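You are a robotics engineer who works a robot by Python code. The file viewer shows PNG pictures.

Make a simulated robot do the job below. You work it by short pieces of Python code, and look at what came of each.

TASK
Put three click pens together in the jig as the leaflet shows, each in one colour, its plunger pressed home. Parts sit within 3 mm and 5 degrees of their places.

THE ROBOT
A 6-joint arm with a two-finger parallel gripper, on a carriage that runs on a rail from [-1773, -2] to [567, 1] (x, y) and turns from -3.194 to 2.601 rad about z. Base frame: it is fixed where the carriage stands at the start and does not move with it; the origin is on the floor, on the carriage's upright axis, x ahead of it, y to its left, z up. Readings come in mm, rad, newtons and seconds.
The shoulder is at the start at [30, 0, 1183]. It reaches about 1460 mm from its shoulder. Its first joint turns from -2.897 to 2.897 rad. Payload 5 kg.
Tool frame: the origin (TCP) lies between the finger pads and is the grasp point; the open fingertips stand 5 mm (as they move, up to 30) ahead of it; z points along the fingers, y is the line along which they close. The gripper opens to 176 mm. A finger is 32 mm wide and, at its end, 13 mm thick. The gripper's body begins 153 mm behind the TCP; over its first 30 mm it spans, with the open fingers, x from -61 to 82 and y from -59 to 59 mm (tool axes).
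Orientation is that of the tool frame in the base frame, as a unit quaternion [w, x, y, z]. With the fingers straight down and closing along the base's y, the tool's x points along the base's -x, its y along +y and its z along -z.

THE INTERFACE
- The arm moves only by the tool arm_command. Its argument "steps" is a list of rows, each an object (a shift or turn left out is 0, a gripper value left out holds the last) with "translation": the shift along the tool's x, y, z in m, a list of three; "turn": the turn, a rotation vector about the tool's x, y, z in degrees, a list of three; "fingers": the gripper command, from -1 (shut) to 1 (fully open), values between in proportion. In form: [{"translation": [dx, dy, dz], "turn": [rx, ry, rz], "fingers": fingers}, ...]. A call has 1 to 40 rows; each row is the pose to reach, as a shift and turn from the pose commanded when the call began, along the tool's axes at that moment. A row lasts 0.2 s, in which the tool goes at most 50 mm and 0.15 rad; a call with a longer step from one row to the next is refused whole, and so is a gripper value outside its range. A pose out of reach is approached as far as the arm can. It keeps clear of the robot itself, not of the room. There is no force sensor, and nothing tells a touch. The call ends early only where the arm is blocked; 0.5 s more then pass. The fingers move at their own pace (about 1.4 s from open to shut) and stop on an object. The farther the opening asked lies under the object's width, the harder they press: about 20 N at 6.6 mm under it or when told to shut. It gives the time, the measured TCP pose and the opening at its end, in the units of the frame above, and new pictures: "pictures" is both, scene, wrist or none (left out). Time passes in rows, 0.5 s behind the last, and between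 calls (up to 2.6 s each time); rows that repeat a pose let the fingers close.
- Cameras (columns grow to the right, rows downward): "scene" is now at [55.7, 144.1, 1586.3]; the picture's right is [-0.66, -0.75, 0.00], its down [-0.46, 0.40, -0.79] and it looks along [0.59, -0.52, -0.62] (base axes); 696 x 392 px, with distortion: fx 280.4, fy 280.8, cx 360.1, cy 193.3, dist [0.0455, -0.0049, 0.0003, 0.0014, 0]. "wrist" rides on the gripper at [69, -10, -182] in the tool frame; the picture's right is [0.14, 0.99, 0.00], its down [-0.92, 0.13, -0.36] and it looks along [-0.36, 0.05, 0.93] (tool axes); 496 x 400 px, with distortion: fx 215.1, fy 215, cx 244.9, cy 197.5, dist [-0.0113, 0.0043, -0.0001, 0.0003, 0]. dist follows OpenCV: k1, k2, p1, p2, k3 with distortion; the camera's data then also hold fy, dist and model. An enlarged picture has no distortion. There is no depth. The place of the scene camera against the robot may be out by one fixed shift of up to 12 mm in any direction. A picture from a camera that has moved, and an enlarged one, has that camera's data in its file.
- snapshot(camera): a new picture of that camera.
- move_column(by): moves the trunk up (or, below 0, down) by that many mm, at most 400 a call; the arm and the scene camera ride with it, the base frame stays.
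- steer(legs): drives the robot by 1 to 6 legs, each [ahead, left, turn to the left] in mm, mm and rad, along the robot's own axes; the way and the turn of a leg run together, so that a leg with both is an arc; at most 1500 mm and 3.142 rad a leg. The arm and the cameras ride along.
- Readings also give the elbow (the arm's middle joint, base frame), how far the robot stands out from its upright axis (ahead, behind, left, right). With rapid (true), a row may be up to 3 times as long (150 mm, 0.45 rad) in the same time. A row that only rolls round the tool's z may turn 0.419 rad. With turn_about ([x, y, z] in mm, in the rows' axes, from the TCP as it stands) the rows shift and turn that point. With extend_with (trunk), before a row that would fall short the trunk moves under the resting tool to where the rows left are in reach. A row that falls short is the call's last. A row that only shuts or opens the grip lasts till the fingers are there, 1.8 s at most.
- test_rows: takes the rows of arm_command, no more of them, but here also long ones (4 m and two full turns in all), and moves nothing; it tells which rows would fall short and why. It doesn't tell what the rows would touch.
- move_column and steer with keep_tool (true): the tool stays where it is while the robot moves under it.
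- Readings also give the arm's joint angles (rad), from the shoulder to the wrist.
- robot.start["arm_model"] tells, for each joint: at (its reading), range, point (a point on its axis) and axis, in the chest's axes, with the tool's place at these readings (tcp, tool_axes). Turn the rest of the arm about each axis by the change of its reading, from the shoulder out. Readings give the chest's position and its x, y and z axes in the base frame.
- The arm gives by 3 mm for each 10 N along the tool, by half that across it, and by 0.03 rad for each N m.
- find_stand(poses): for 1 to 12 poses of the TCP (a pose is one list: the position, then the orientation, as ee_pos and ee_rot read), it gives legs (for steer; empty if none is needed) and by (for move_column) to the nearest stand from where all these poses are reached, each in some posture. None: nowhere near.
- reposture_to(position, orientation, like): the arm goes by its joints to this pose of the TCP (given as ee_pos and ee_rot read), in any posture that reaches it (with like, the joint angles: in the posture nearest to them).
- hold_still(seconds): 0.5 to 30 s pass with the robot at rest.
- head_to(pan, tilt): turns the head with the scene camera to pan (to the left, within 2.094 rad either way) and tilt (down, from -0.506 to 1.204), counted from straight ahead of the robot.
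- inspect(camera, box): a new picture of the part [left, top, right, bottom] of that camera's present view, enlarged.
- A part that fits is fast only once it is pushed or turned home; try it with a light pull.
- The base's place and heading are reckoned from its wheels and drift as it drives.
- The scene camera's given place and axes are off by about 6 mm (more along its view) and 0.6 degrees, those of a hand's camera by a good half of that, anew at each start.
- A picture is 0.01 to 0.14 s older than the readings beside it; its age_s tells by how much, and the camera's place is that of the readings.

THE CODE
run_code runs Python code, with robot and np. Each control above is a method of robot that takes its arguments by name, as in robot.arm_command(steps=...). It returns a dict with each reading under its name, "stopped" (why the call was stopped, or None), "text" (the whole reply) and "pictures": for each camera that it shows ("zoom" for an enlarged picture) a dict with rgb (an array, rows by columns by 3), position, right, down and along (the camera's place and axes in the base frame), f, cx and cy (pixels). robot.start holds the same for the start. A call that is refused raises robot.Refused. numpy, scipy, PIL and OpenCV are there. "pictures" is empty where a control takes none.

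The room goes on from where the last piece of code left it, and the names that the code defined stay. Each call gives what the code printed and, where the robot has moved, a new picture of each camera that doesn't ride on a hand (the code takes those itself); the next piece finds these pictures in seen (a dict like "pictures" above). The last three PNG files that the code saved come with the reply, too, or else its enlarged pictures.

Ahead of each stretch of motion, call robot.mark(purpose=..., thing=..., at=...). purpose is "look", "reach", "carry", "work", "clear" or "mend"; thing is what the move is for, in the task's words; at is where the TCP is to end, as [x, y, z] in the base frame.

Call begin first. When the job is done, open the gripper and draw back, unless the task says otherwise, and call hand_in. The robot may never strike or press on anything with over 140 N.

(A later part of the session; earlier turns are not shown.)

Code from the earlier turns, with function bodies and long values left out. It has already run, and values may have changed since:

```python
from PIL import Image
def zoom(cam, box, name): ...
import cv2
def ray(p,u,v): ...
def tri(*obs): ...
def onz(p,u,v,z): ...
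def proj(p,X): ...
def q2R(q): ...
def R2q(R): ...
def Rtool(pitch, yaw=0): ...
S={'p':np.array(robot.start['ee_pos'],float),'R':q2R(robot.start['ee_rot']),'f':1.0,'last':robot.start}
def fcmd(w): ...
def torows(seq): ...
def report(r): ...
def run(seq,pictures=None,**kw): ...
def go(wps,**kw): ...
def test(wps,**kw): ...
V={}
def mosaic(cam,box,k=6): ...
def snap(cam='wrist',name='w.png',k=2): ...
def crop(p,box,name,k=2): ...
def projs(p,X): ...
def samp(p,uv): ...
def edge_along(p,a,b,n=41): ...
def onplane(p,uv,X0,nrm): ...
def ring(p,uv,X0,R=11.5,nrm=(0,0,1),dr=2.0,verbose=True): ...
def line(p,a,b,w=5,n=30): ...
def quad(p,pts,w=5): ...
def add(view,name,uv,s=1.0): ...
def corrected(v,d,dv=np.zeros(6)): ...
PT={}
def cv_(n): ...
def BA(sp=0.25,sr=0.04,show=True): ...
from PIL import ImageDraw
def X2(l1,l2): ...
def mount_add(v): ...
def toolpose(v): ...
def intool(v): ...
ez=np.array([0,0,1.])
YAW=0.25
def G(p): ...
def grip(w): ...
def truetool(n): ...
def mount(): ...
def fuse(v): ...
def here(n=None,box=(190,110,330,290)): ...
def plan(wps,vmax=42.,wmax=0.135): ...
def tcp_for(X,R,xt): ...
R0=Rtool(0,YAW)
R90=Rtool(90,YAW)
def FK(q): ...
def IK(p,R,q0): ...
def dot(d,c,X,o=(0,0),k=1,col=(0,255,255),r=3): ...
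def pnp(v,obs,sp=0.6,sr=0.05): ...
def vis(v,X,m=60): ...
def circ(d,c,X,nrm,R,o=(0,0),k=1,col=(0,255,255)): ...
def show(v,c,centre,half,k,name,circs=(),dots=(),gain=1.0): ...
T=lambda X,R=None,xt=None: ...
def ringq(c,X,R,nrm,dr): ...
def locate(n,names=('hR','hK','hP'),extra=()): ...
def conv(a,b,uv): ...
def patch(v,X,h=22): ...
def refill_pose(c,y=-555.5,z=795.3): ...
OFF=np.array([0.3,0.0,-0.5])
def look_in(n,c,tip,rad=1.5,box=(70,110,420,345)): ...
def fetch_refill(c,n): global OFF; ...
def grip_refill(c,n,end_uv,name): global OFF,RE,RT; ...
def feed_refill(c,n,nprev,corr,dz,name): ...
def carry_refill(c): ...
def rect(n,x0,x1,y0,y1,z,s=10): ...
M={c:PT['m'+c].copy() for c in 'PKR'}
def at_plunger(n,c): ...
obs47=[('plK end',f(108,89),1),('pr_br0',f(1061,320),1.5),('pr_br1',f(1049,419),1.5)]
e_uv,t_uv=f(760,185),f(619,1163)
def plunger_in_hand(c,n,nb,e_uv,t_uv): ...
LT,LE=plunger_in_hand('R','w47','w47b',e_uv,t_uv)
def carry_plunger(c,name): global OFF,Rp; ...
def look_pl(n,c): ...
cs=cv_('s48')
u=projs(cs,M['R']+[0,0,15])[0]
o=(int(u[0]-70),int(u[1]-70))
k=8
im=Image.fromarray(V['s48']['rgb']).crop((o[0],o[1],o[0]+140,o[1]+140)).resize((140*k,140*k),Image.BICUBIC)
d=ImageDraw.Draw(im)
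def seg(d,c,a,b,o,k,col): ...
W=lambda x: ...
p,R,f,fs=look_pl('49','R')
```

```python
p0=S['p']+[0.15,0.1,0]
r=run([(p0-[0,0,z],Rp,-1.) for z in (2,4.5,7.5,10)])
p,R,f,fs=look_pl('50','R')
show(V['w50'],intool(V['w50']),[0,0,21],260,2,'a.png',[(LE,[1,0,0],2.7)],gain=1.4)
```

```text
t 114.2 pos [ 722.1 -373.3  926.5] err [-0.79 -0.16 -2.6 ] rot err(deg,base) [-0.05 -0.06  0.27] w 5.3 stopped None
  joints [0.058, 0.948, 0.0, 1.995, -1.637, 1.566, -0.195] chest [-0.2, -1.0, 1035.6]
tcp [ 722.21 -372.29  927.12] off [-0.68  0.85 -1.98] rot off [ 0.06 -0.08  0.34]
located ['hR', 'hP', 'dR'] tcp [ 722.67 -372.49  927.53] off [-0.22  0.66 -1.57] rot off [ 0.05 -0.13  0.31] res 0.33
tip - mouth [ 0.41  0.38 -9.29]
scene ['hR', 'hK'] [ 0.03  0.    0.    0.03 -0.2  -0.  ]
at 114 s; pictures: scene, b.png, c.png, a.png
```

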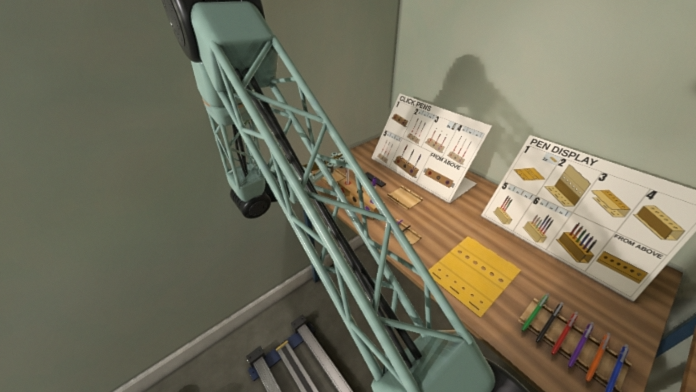

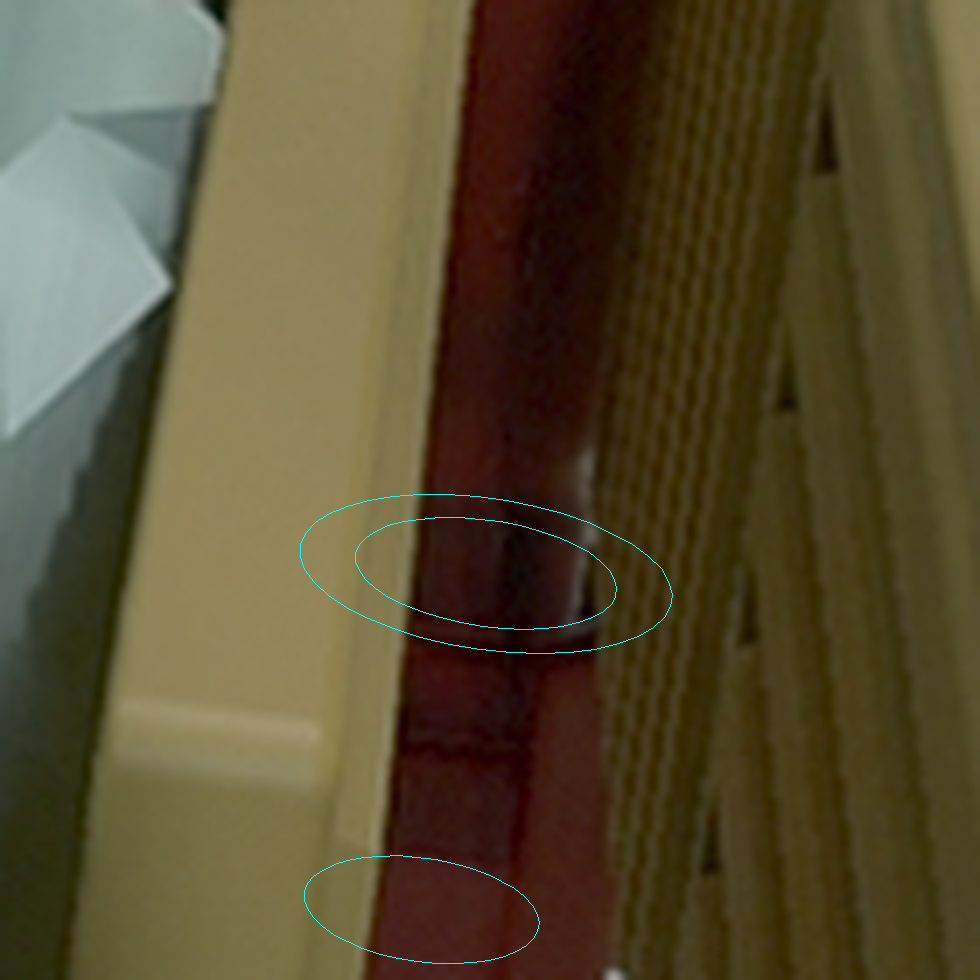

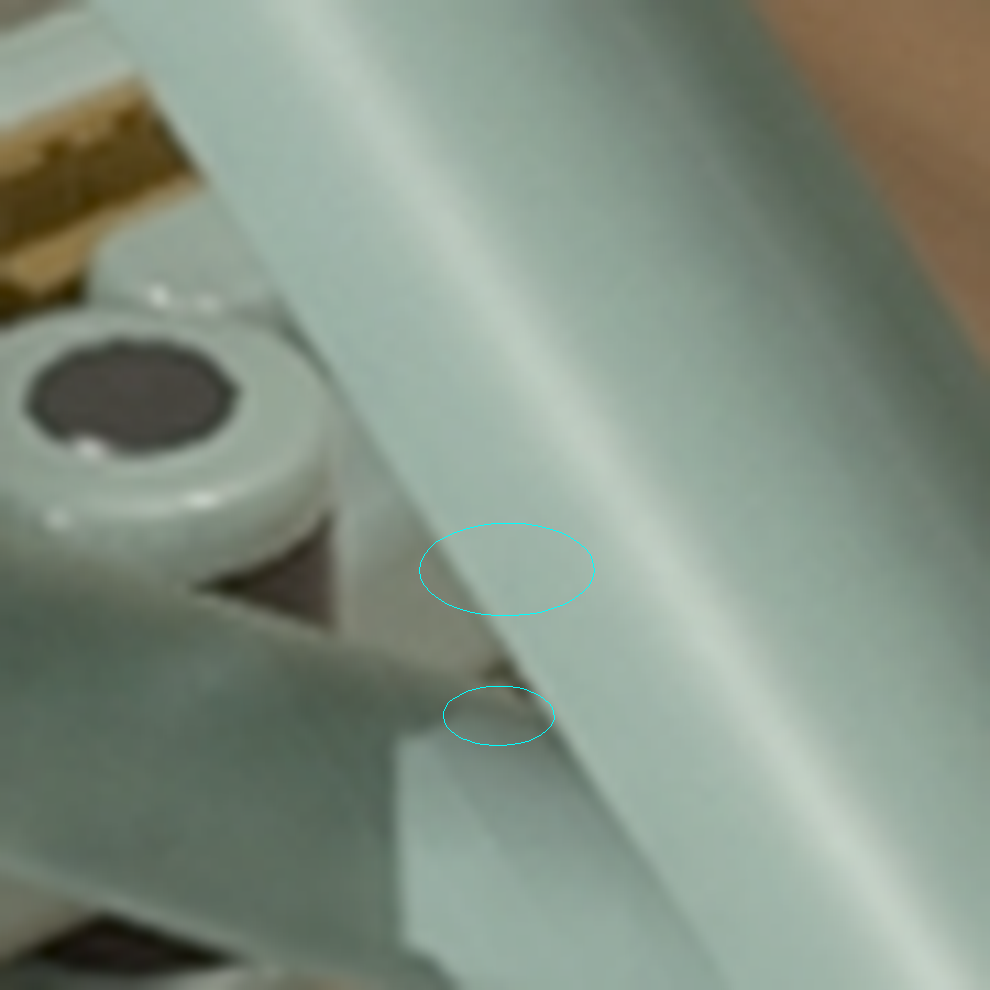

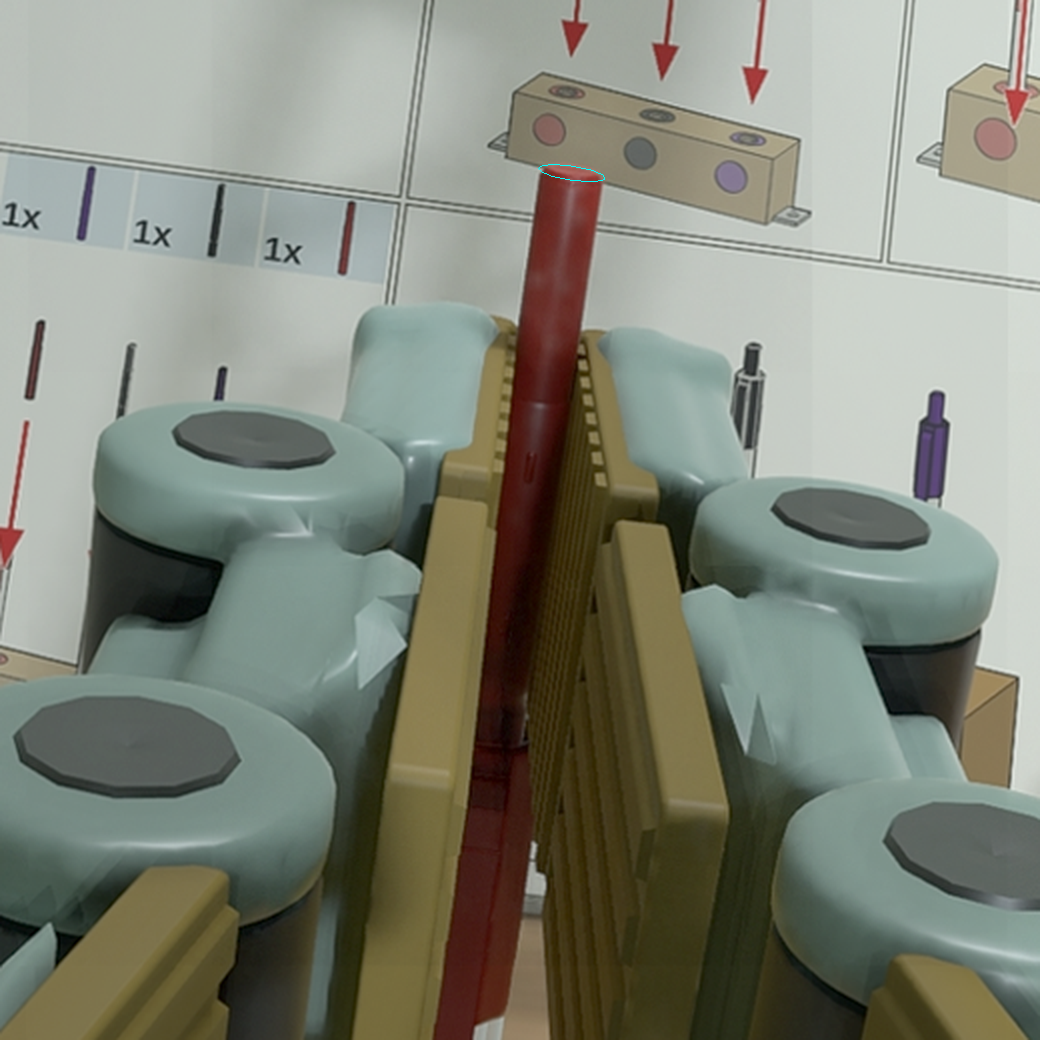

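```python
r=grip(15)
def look_top(n,c,name='a.png'):
    v=here('w'+n,(110,110,380,340));p,R=locate('w'+n,names=('hR','hK','hP','dR','dK','dP'));cc=cv_('w'+n)
    u=projs(cc,M[c]+[0,0,15])[0];o=(int(u[0]-130),int(u[1]-230));k=3
    a=np.array(Image.fromarray(v['rgb']).crop((o[0],o[1],o[0]+260,o[1]+420)));a=(255*(a/255.)**(1/1.4)).astype(np.uint8)
    im=Image.fromarray(a).resize((260*k,420*k),Image.LANCZOS);d=ImageDraw.Draw(im)
    for z in range(0,51,5):
        seg(d,cc,M[c]+[-5,0,z],M[c]+[-8,0,z],o,k,(0,255,0));uu=(projs(cc,M[c]+[-8.5,0,z])[0]-o)*k;d.text(tuple(uu),str(z),fill=(0,255,0))
    im.save(name)
    return lambda x,y:onplane(cc,(np.array([x,y])+0.5)/k-0.5+o,M[c],np.array([0,1.,0]))[0]-M[c]
g=look_top('51','R')
```

```text
t 114.9 pos [ 722.5 -373.3  926.4] err [-0.39 -0.16 -2.7 ] rot err(deg,base) [-0.1  -0.11  0.09] w 15.0 stopped None
  joints [0.058, 0.949, 0.0, 1.991, -1.634, 1.566, -0.199] chest [-0.2, -1.0, 1035.7]
tcp [ 722.72 -373.64  927.17] off [-0.17 -0.5  -1.93] rot off [ 0.02 -0.17  0.07]
located ['hR', 'dR', 'dK'] tcp [ 722.7  -373.02  927.28] off [-0.19  0.12 -1.83] rot off [ 0.03 -0.16  0.08] res 0.28
at 115 s; pictures: scene, a.png
```

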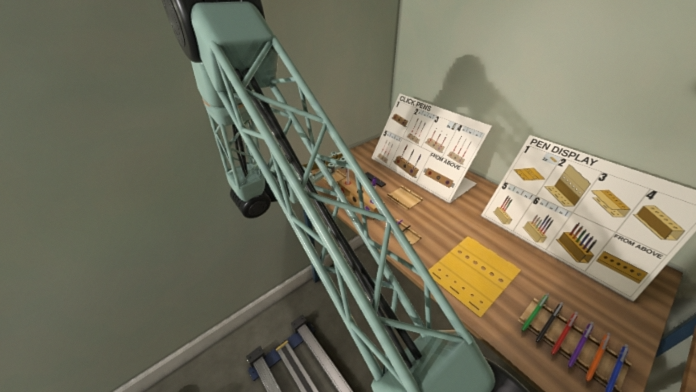

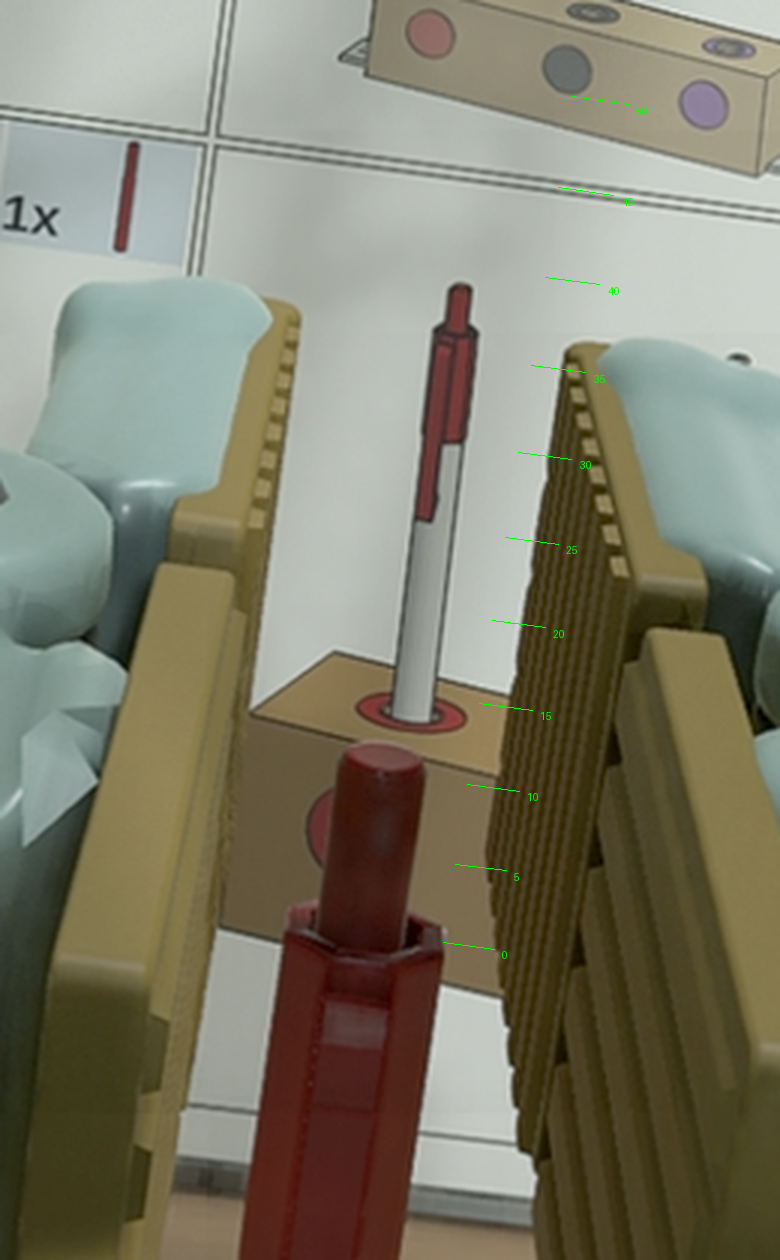

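```python
print('top',g(381,757),'mouth',g(365,930))
A=PT['leafBL'];e1=np.array([-1,-0.004,0]);e2=PT['leafTR']-A;e2-=e1*(e2@e1);e2/=np.linalg.norm(e2)
gx,gy=np.meshgrid(np.arange(120,250,0.1),np.arange(130,15,-0.1));P3=A+gx[...,None]*e1+gy[...,None]*e2
uv=projs(cv_('w5'),P3.reshape(-1,3)).reshape(*gx.shape,2).astype(np.float32)
Image.fromarray(cv2.remap(V['w5']['rgb'],uv[...,0],uv[...,1],cv2.INTER_CUBIC)).save('a.png')
```

```text
top [ 0.13  0.   11.  ] mouth [-0.38  0.    0.19]
at 115 s; pictures: a.png
```

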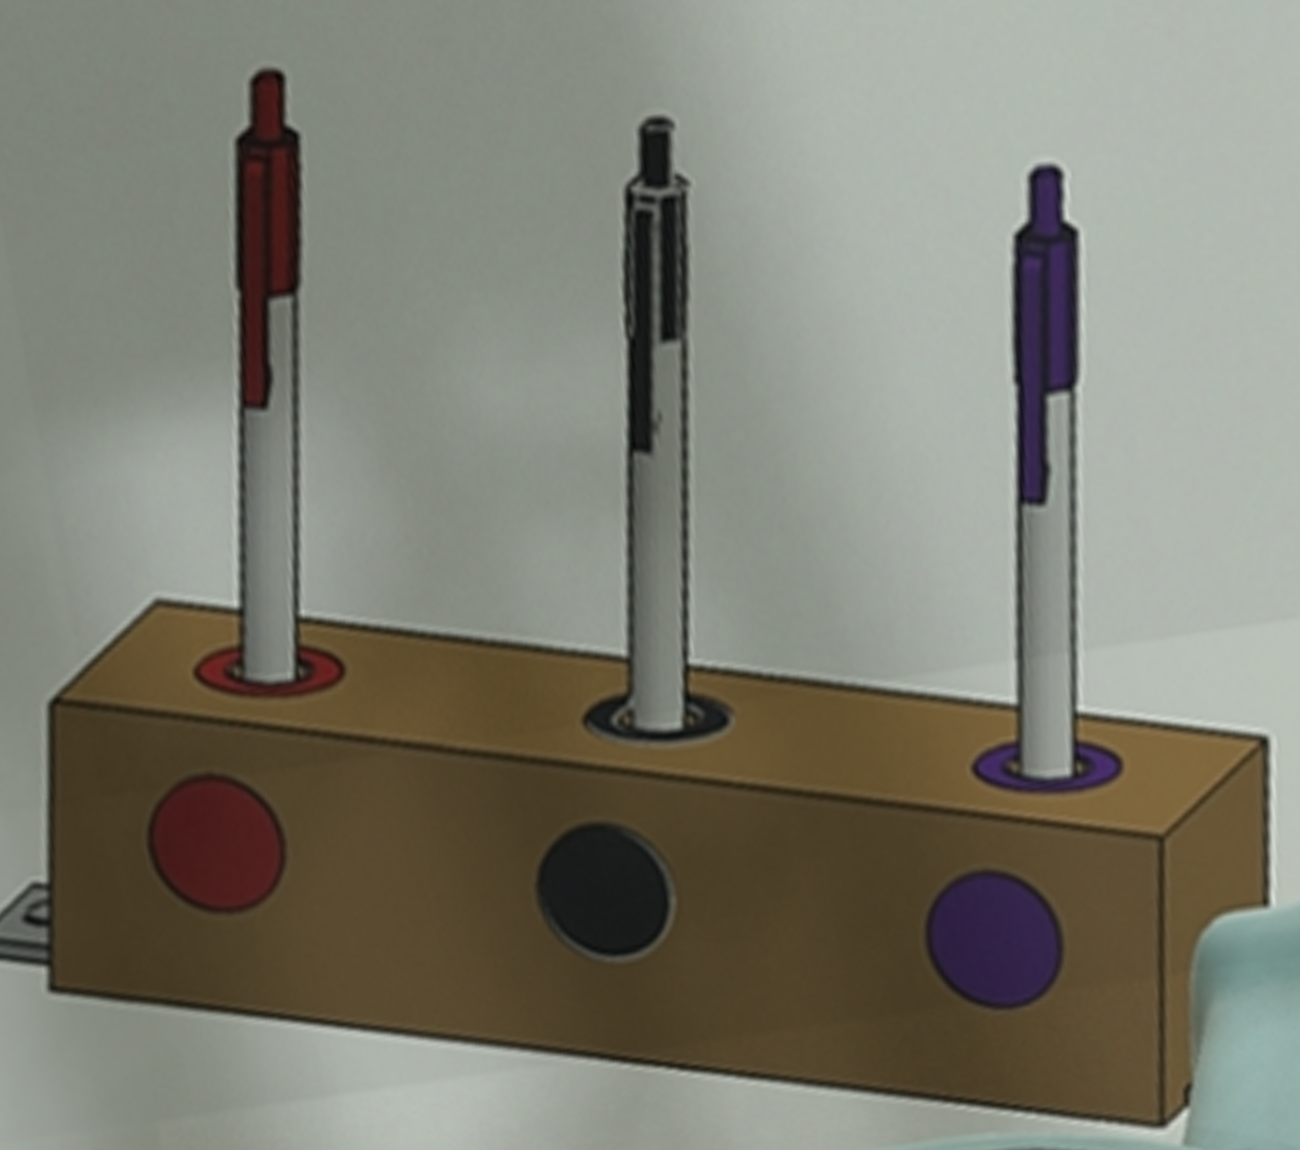

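```python
def press(c,name,zcmd=931.5):
    x,y=S['p'][:2];z0=S['p'][2];top=942.0
    robot.mark(purpose='work',thing=name,at=[float(x),float(y),zcmd])
    seq=[(np.array([x,y,(z0+top)/2+2]),R0,S['f']),(np.array([x,y,top]),R0,S['f']),(np.array([x,y,top]),R0,-1.0)]
    seq+=[(np.array([x,y,z]),R0,-1.0) for z in (939,936.5,934,zcmd)]
    return run(seq)
r=press('R','red plunger')
v=here('w52',(110,110,380,340));p,R=locate('w52',names=('hR','hK','hP','dR','dK','dP'));print('finger face above mouth',(p+R@[-15.7,0,21])-M['R'])
f=show(v,cv_('w52'),M['R']-[0,0,30],300,2,'a.png',gain=1.3)
V['s52']=mosaic('scene',[310,130,426,230]);fs=show(V['s52'],cv_('s52'),M['R']+[0,0,0],90,6,'c.png',gain=1.3)
```

```text
t 117.5 pos [ 723.6 -374.7  930.2] err [ 0.71 -1.56 -1.3 ] rot err(deg,base) [-0.12  0.23  0.09] w 0.0 stopped None
  joints [0.059, 0.941, 0.0, 1.993, -1.635, 1.559, -0.211] chest [-0.2, -1.0, 1035.7]
tcp [ 723.49 -374.37  930.05] off [ 0.6  -1.23 -1.45] rot off [-0.03  0.26  0.11]
located ['hR', 'hP', 'dR'] tcp [ 722.59 -374.27  930.86] off [-0.3  -1.13 -0.64] rot off [-0.05  0.27  0.09] res 0.29
finger face above mouth [ 0.25 -1.31  6.93]
at 118 s; pictures: scene, a.png, c.png
```

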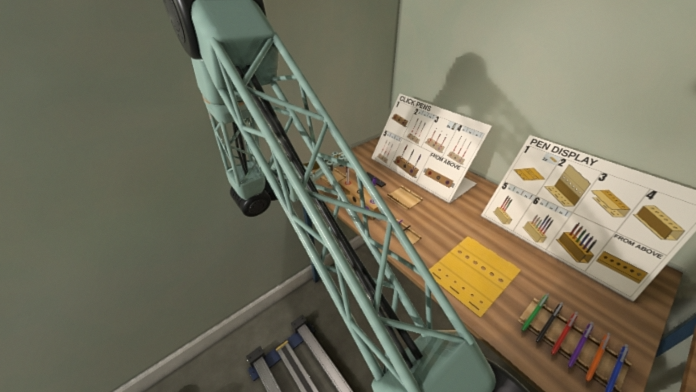

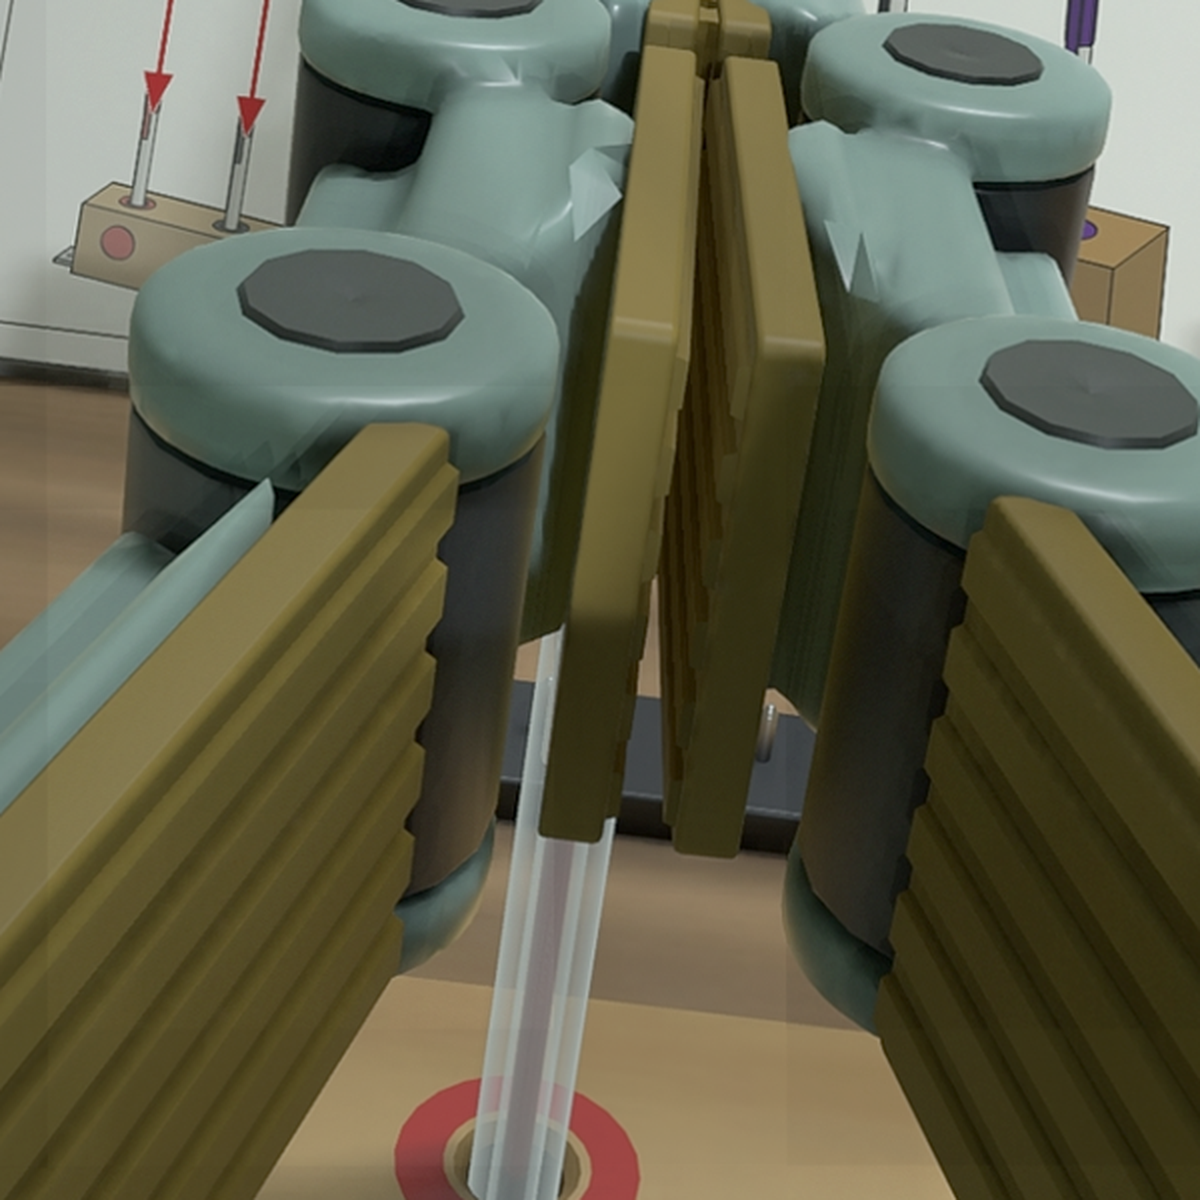

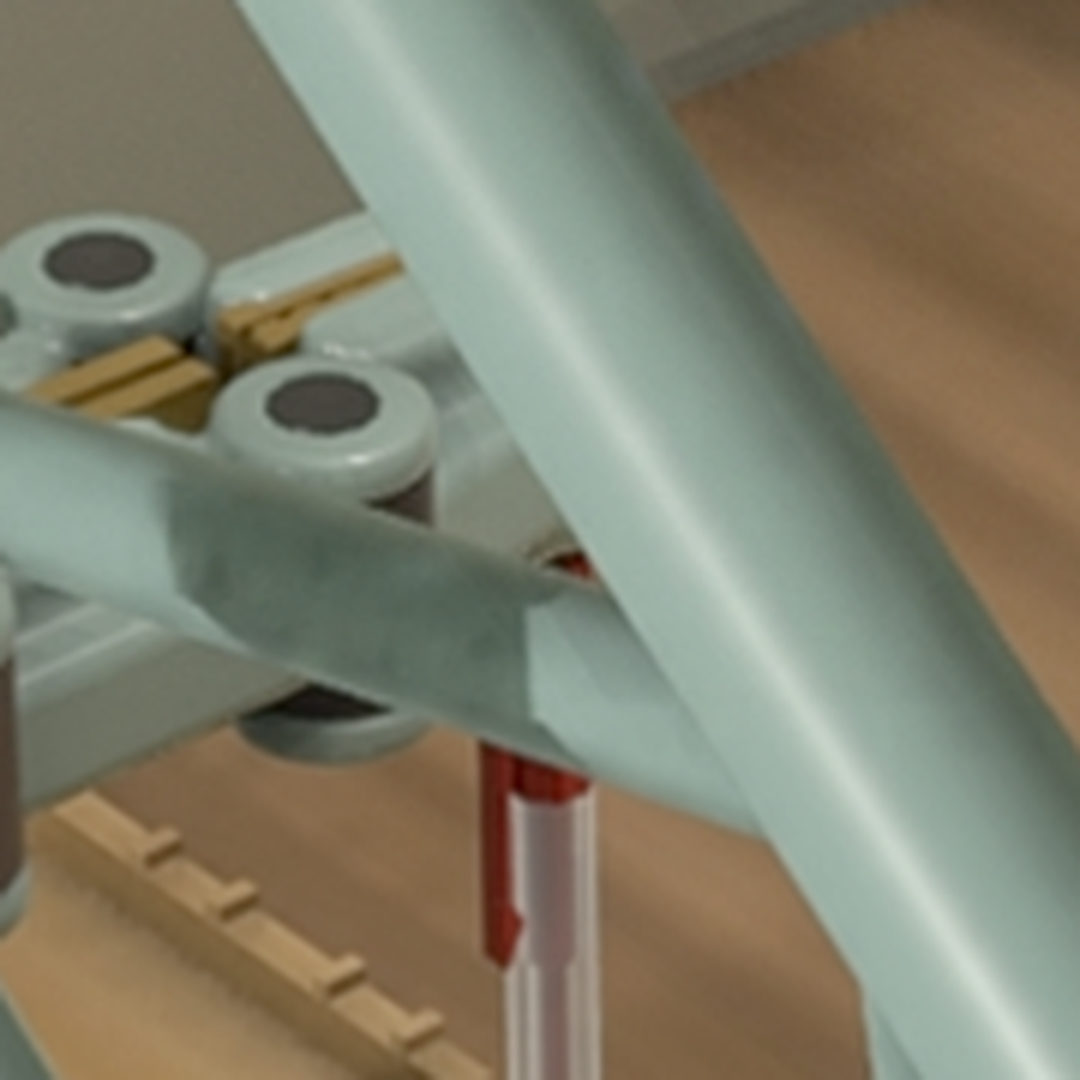

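```python
r=run([(S['p']-[0,0,z],R0,-1.0) for z in (1.5,3)])
v=here('w53',(110,110,380,340));p,R=locate('w53',names=('hR','hK','hP','dR','dK','dP'));print('finger face above mouth',(p+R@[-15.7,0,21])-M['R'])
V['s53']=mosaic('scene',[310,130,426,230]);locate('s53')
show(V['s52'],cv_('s52'),M['R']+[0,0,-35],60,6,'a.png',gain=1.2);show(V['s53'],cv_('s53'),M['R']+[0,0,-35],60,6,'b.png',gain=1.2);show(V['s50'],cv_('s50'),M['R']+[0,0,-35],60,6,'c.png',gain=1.2)
Image.fromarray(np.hstack([np.array(Image.open(n))[:,160:560] for n in ('c.png','a.png','b.png')])).save('a.png')
import os;os.remove('b.png');os.remove('c.png')
```

```text
t 118.2 pos [ 721.4 -374.   927.4] err [-1.49 -0.86 -1.1 ] rot err(deg,base) [-0.12  0.34 -0.02] w 0.0 stopped None
  joints [0.059, 0.948, 0.0, 1.993, -1.634, 1.56, -0.206] chest [-0.2, -1.0, 1035.6]
tcp [ 722.13 -373.87  927.09] off [-0.76 -0.73 -1.41] rot off [-0.09  0.27  0.04]
located ['hR', 'hP', 'dR'] tcp [ 722.46 -374.19  926.74] off [-0.42 -1.04 -1.76] rot off [-0.09  0.25  0.05] res 0.17
finger face above mouth [ 0.11 -1.23  2.82]
scene ['hR', 'hK'] [ 0.02  0.01  0.    0.06 -0.14  0.  ]
at 118 s; pictures: scene, a.png
```

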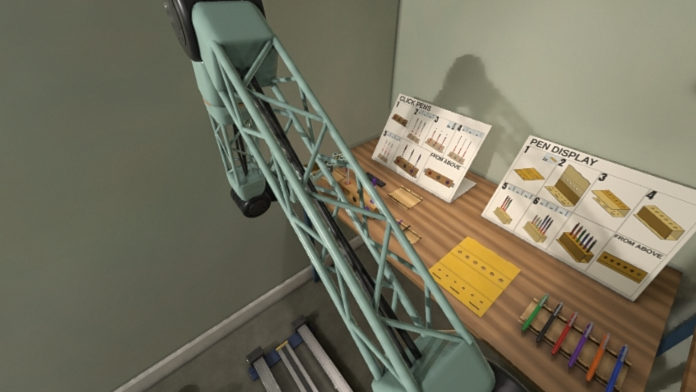

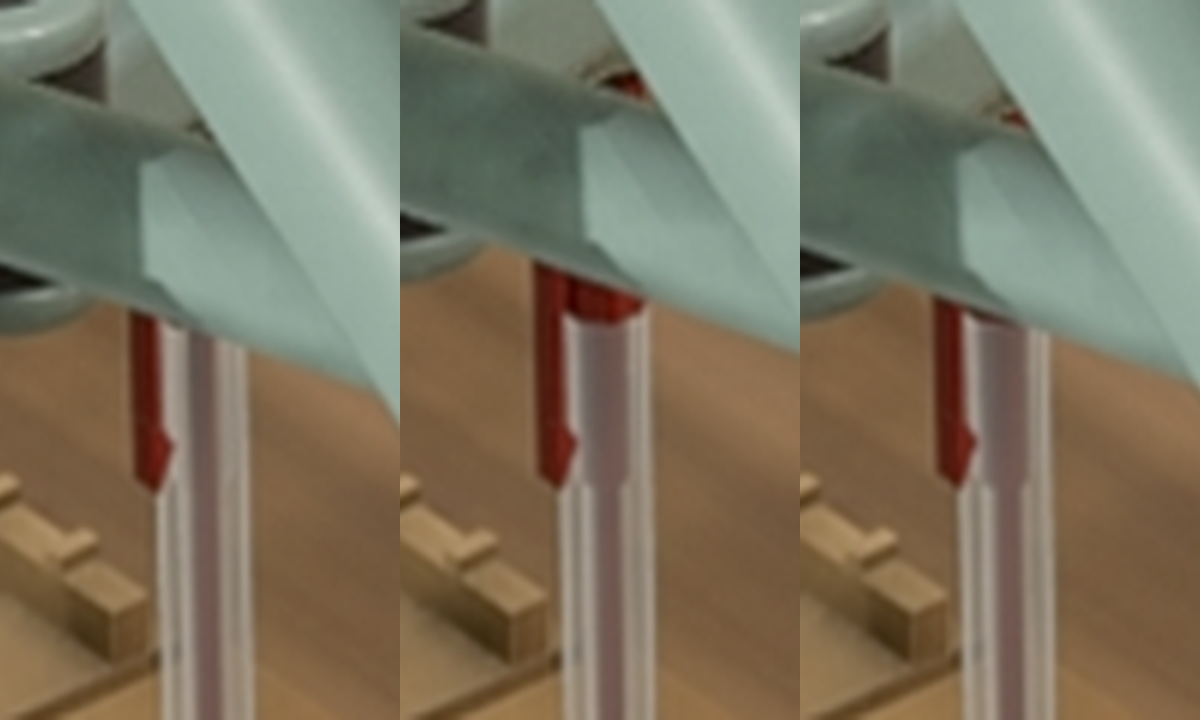

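```python
show(V['w53'],intool(V['w53']),[-5,0,21],200,3,'a.png',gain=1.6)
show(V['s53'],cv_('s53'),M['R']+[0,0,10],70,8,'b.png',[(M['R'],ez,4.7),(M['R']+[0,0,11],ez,2.7)],gain=1.2)
print(S['last']['text'])
```

```text
time_s: 118.2
ee_pos: [721.4, -374.0, 927.4]
ee_rot: [0.501, 0.502, -0.497, 0.5]
gripper_width: 0.0
joint angles: [0.059, 0.948, 0.0, 1.993, -1.634, 1.56, -0.206]
elbow: [584.1, -31.7, 1379.4]
joints allow a turn about the tool's z of: [3.142, -2.793]
trunk travel left (down, up): [-2.0, 348.0]
robot x, y, heading: [-2.2, -3.6, 0.001]
stands out: [797.0, 2003.0, 357.0, 400.0]
chest position: [-0.2, -1.0, 1035.6]
chest axes: [[1.0, 0.0, 0.0], [0.0, 1.0, 0.0], [0.0, 0.0, 1.0]]
head pan, tilt: [-0.717, 0.663]
at 118 s; pictures: a.png, b.png
```

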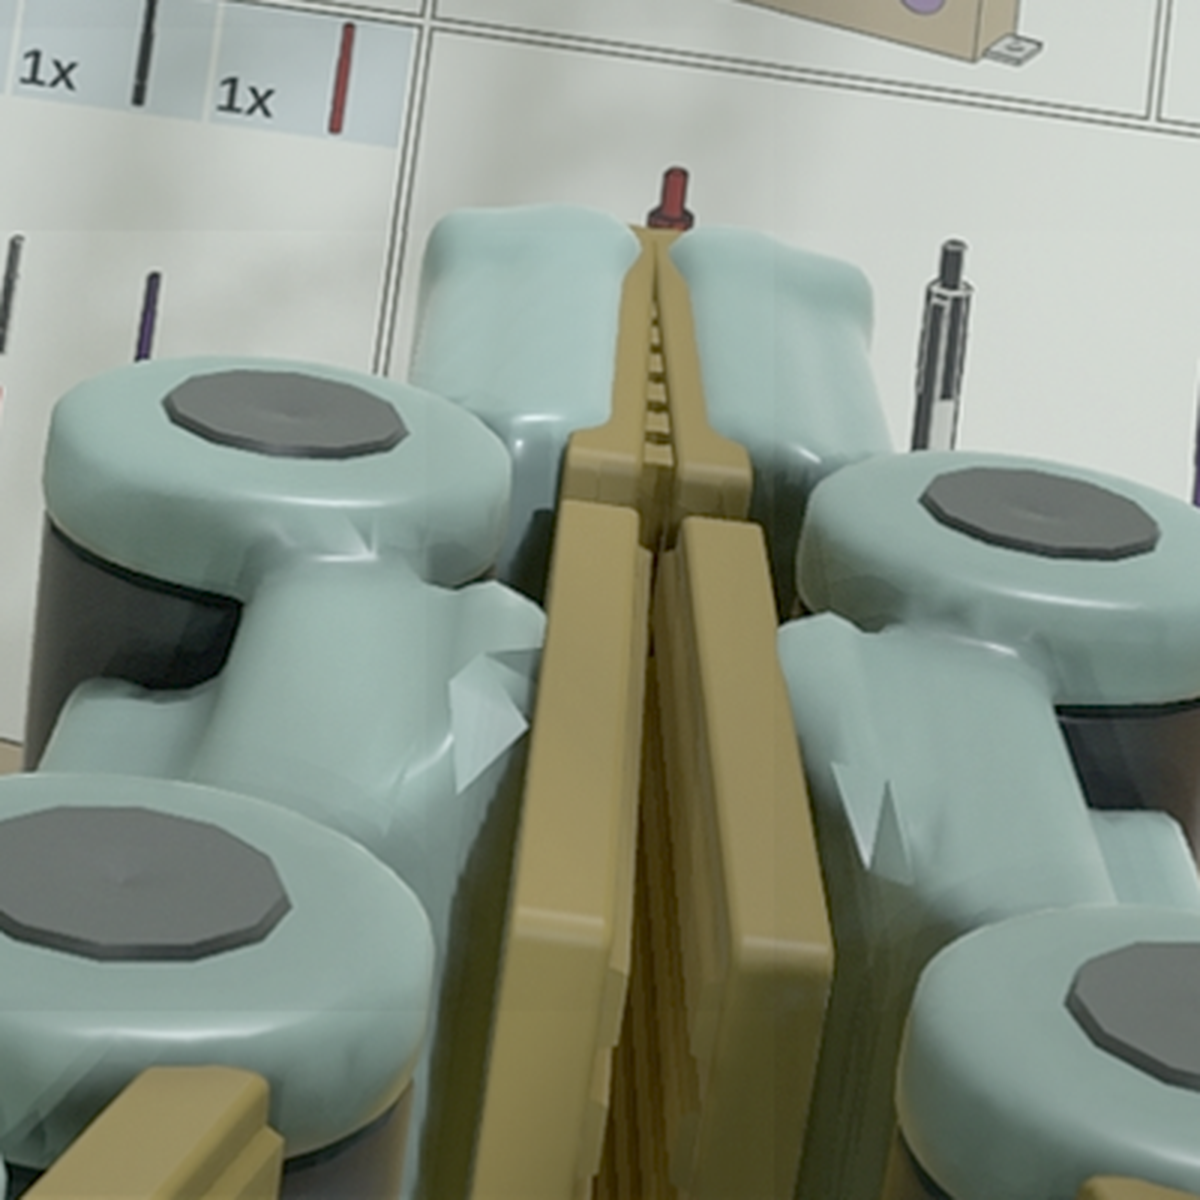

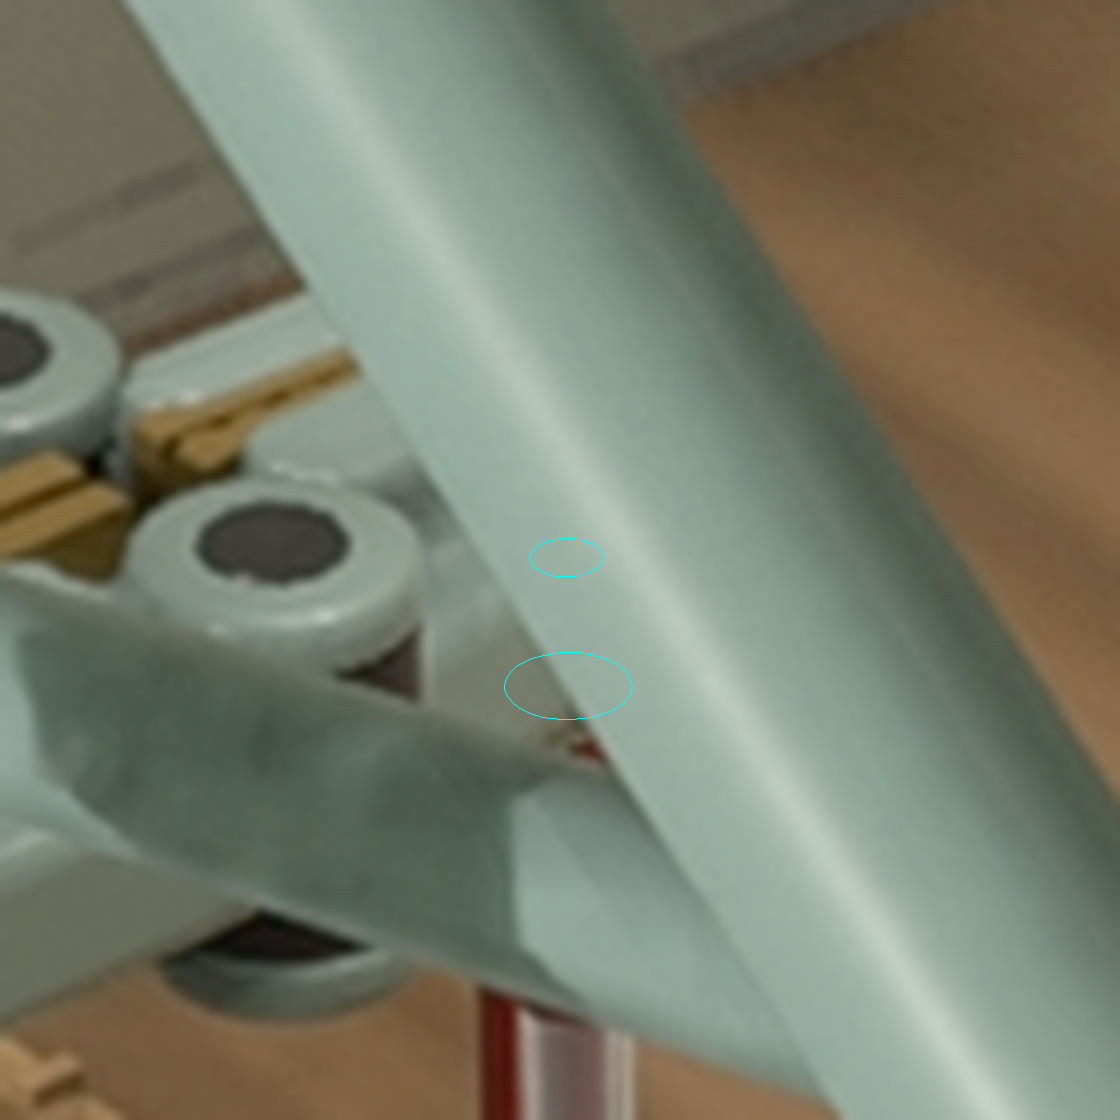

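```python
r=run([(S['p']-[0,0,z],R0,-1.0) for z in (1.5,3)])
v=here('w54',(110,110,380,340));p,R=locate('w54',names=('hR','hK','hP','dR','dK','dP'));print('finger face above mouth',(p+R@[-15.7,0,21])-M['R'])
V['s54']=mosaic('scene',[310,130,426,230]);locate('s54')
ims=[]
for n in ('s52','s53','s54'):
    show(V[n],cv_(n),M['R']+[0,0,-60],90,5,'a.png',gain=1.2);ims.append(np.array(Image.open('a.png'))[:,250:650])
Image.fromarray(np.hstack(ims)).save('a.png')
```

```text
t 119.0 pos [ 722.2 -372.5  927.2] err [-0.69  0.64  1.7 ] rot err(deg,base) [-0.4   0.17  0.04] w 0.0 stopped None
  joints [0.058, 0.951, 0.0, 1.99, -1.634, 1.566, -0.204] chest [-0.4, -0.8, 1035.7]
tcp [ 722.77 -372.48  926.68] off [-0.12  0.66  1.18] rot off [-0.37  0.22  0.02]
located ['hR', 'hP', 'dR'] tcp [ 722.82 -373.48  926.75] off [-0.06 -0.34  1.25] rot off [-0.39  0.21  0.03] res 0.21
finger face above mouth [ 0.47 -0.61  2.94]
scene ['hR', 'hK'] [ 0.02  0.01  0.    0.07 -0.19  0.01]
at 119 s; pictures: scene, a.png
```

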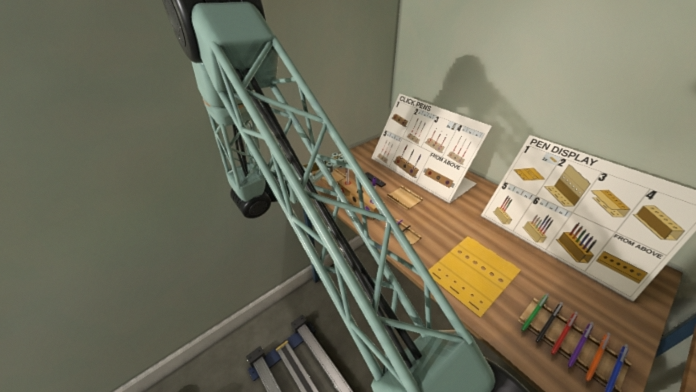

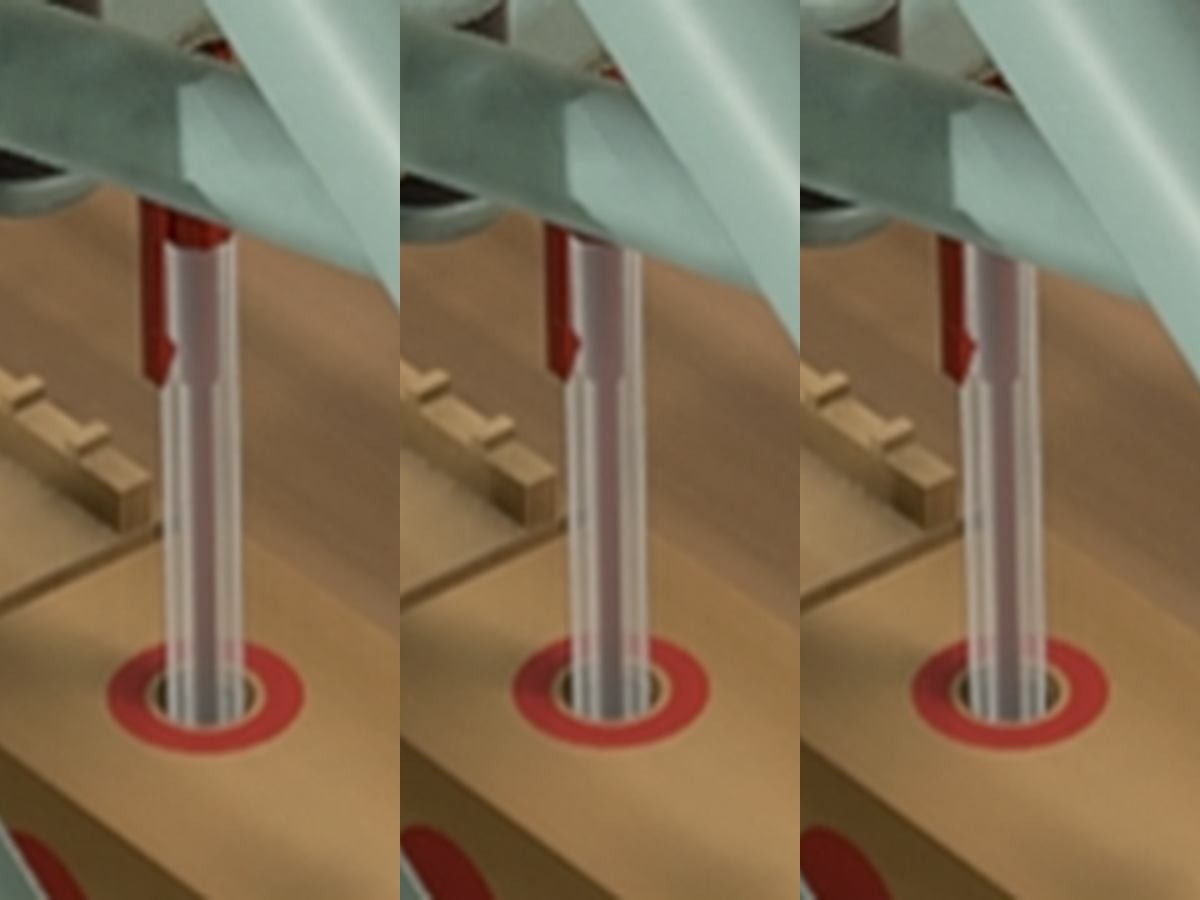

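```python
x,y,z=S['p']
r=run([(np.array([x,y,z-1.8]),R0,-1.0)])
robot.mark(purpose='clear',thing='red plunger',at=[x,y,941.0])
seq=[(np.array([x,y,zz]),R0,-1.0) for zz in (927,930.5,934,937.5,941)]+[(np.array([x,y,941.]),R0,fcmd(15))]
r=run(seq)
g=look_top('55','R')
```

```text
t 119.4 pos [ 722.2 -372.5  927.1] err [-0.69  0.64  3.4 ] rot err(deg,base) [-0.74  0.17  0.04] w 0.0 stopped None
  joints [0.058, 0.953, 0.0, 1.99, -1.635, 1.569, -0.201] chest [-0.6, -0.8, 1035.8]
t 121.1 pos [ 723.7 -373.   939.8] err [ 0.81  0.14 -1.2 ] rot err(deg,base) [ 0.11 -0.11 -0.02] w 14.7 stopped None
  joints [0.058, 0.927, 0.0, 1.997, -1.632, 1.555, -0.215] chest [-0.2, -1.0, 1035.6]
tcp [ 722.85 -372.91  939.26] off [-0.04  0.24 -1.74] rot off [ 0.11 -0.13  0.02]
located ['hR', 'dR', 'dK'] tcp [ 723.05 -373.03  939.05] off [ 0.16  0.11 -1.95] rot off [ 0.12 -0.13  0.04] res 0.23
at 121 s; pictures: scene, a.png
```

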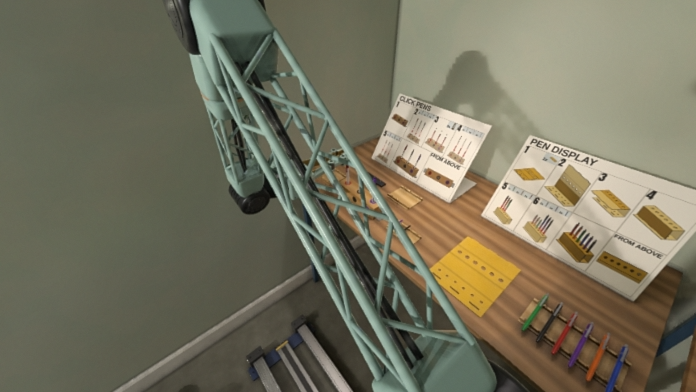

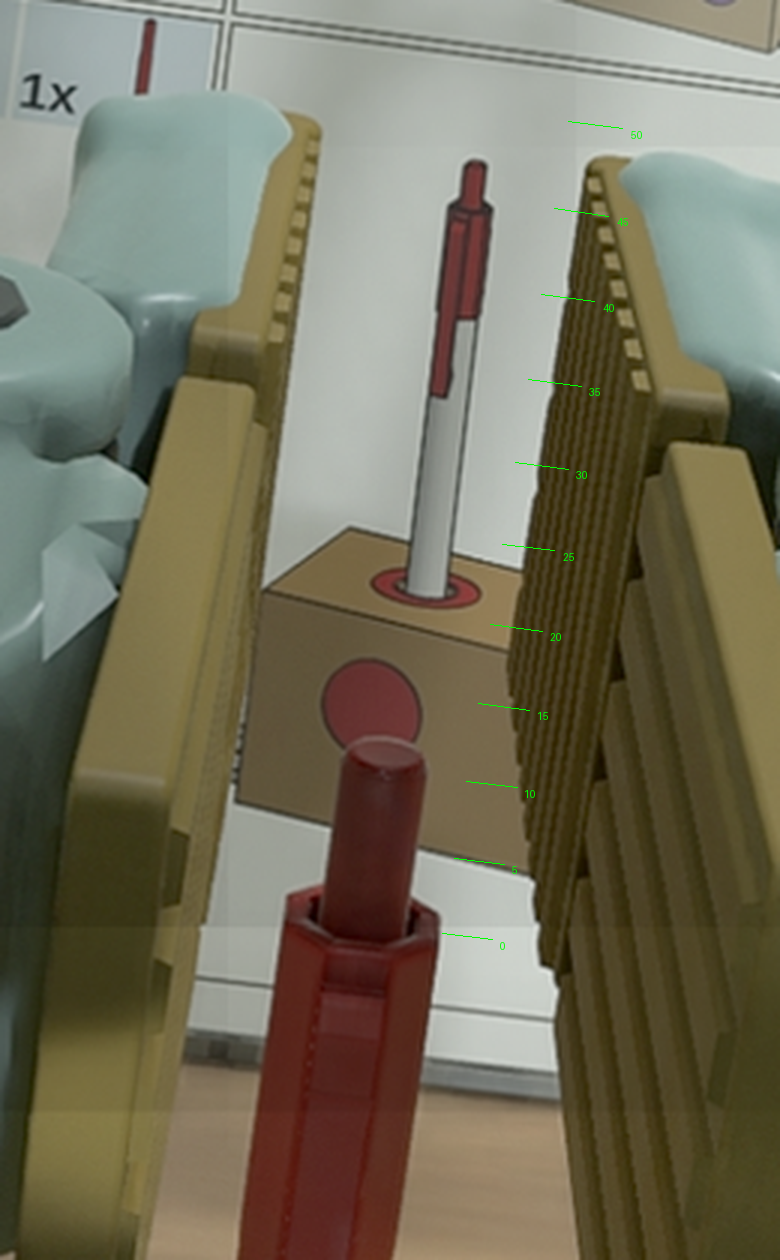

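```python
print(g(384,753),g(363,917))
x,y,z=S['p'];x-=0.5
robot.mark(purpose='work',thing='red plunger',at=[x,y,932.5])
r=run([(np.array([x,y,935.]),R0,S['f']),(np.array([x,y,929.7]),R0,S['f']),(np.array([x,y,929.7]),R0,-1.0)])
v=here('w56',(110,110,380,340));p1,R=locate('w56',names=('hR','hK','hP','dR','dK','dP'))
V['s56']=mosaic('scene',[310,130,426,230]);locate('s56')
r=run([(np.array([x,y,931.2]),R0,-1.0),(np.array([x,y,932.7]),R0,-1.0)])
v=here('w57',(110,110,380,340));p2,R=locate('w57',names=('hR','hK','hP','dR','dK','dP'));print('rose',p2-p1)
V['s57']=mosaic('scene',[310,130,426,230]);locate('s57')
ims=[]
for n in ('s56','s57'):
    show(V[n],cv_(n),M['R']+[0,0,-60],90,5,'a.png',gain=1.2);ims.append(np.array(Image.open('a.png'))[:,250:650])
Image.fromarray(np.hstack(ims)).save('a.png')
ims=[]
for n in ('w56','w57'):
    show(V[n],intool(V[n]),[-35,0,21],170,3,'b.png',gain=1.6);ims.append(np.array(Image.open('b.png'))[:,300:750])
Image.fromarray(np.hstack(ims)).save('b.png')
```

```text
[-0.01  0.   11.14] [-0.18  0.    0.42]
t 122.5 pos [ 721.8 -373.8  926.9] err [-0.59 -0.66 -2.8 ] rot err(deg,base) [ 0.    0.   -0.02] w 4.9 stopped None
  joints [0.059, 0.944, 0.0, 1.993, -1.634, 1.559, -0.201] chest [-0.2, -1.0, 1035.7]
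tcp [ 721.96 -373.85  927.34] off [-0.43 -0.71 -2.36] rot off [ 0.02 -0.09  0.01]
located ['hR', 'hP', 'dR'] tcp [ 722.27 -374.16  927.77] off [-0.12 -1.02 -1.93] rot off [ 0.   -0.08  0.03] res 0.24
scene ['hR'] [ 0.02  0.01  0.    0.04 -0.18 -0.  ]
t 123.3 pos [ 723.2 -373.6  931.4] err [ 0.81 -0.46 -1.3 ] rot err(deg,base) [ 0.   -0.11  0.09] w 4.9 stopped None
  joints [0.059, 0.941, 0.0, 1.995, -1.634, 1.557, -0.204] chest [-0.2, -1.0, 1035.7]
tcp [ 722.73 -374.12  931.49] off [ 0.34 -0.98 -1.21] rot off [ 0.06 -0.17  0.08]
located ['hR', 'hP', 'dR', 'dK'] tcp [ 722.09 -374.01  930.7 ] off [-0.3  -0.87 -2.  ] rot off [ 0.07 -0.15  0.08] res 0.26
rose [-0.18  0.15  2.93]
scene ['hR'] [ 0.02  0.01  0.    0.06 -0.18 -0.  ]
at 123 s; pictures: scene, a.png, b.png
```

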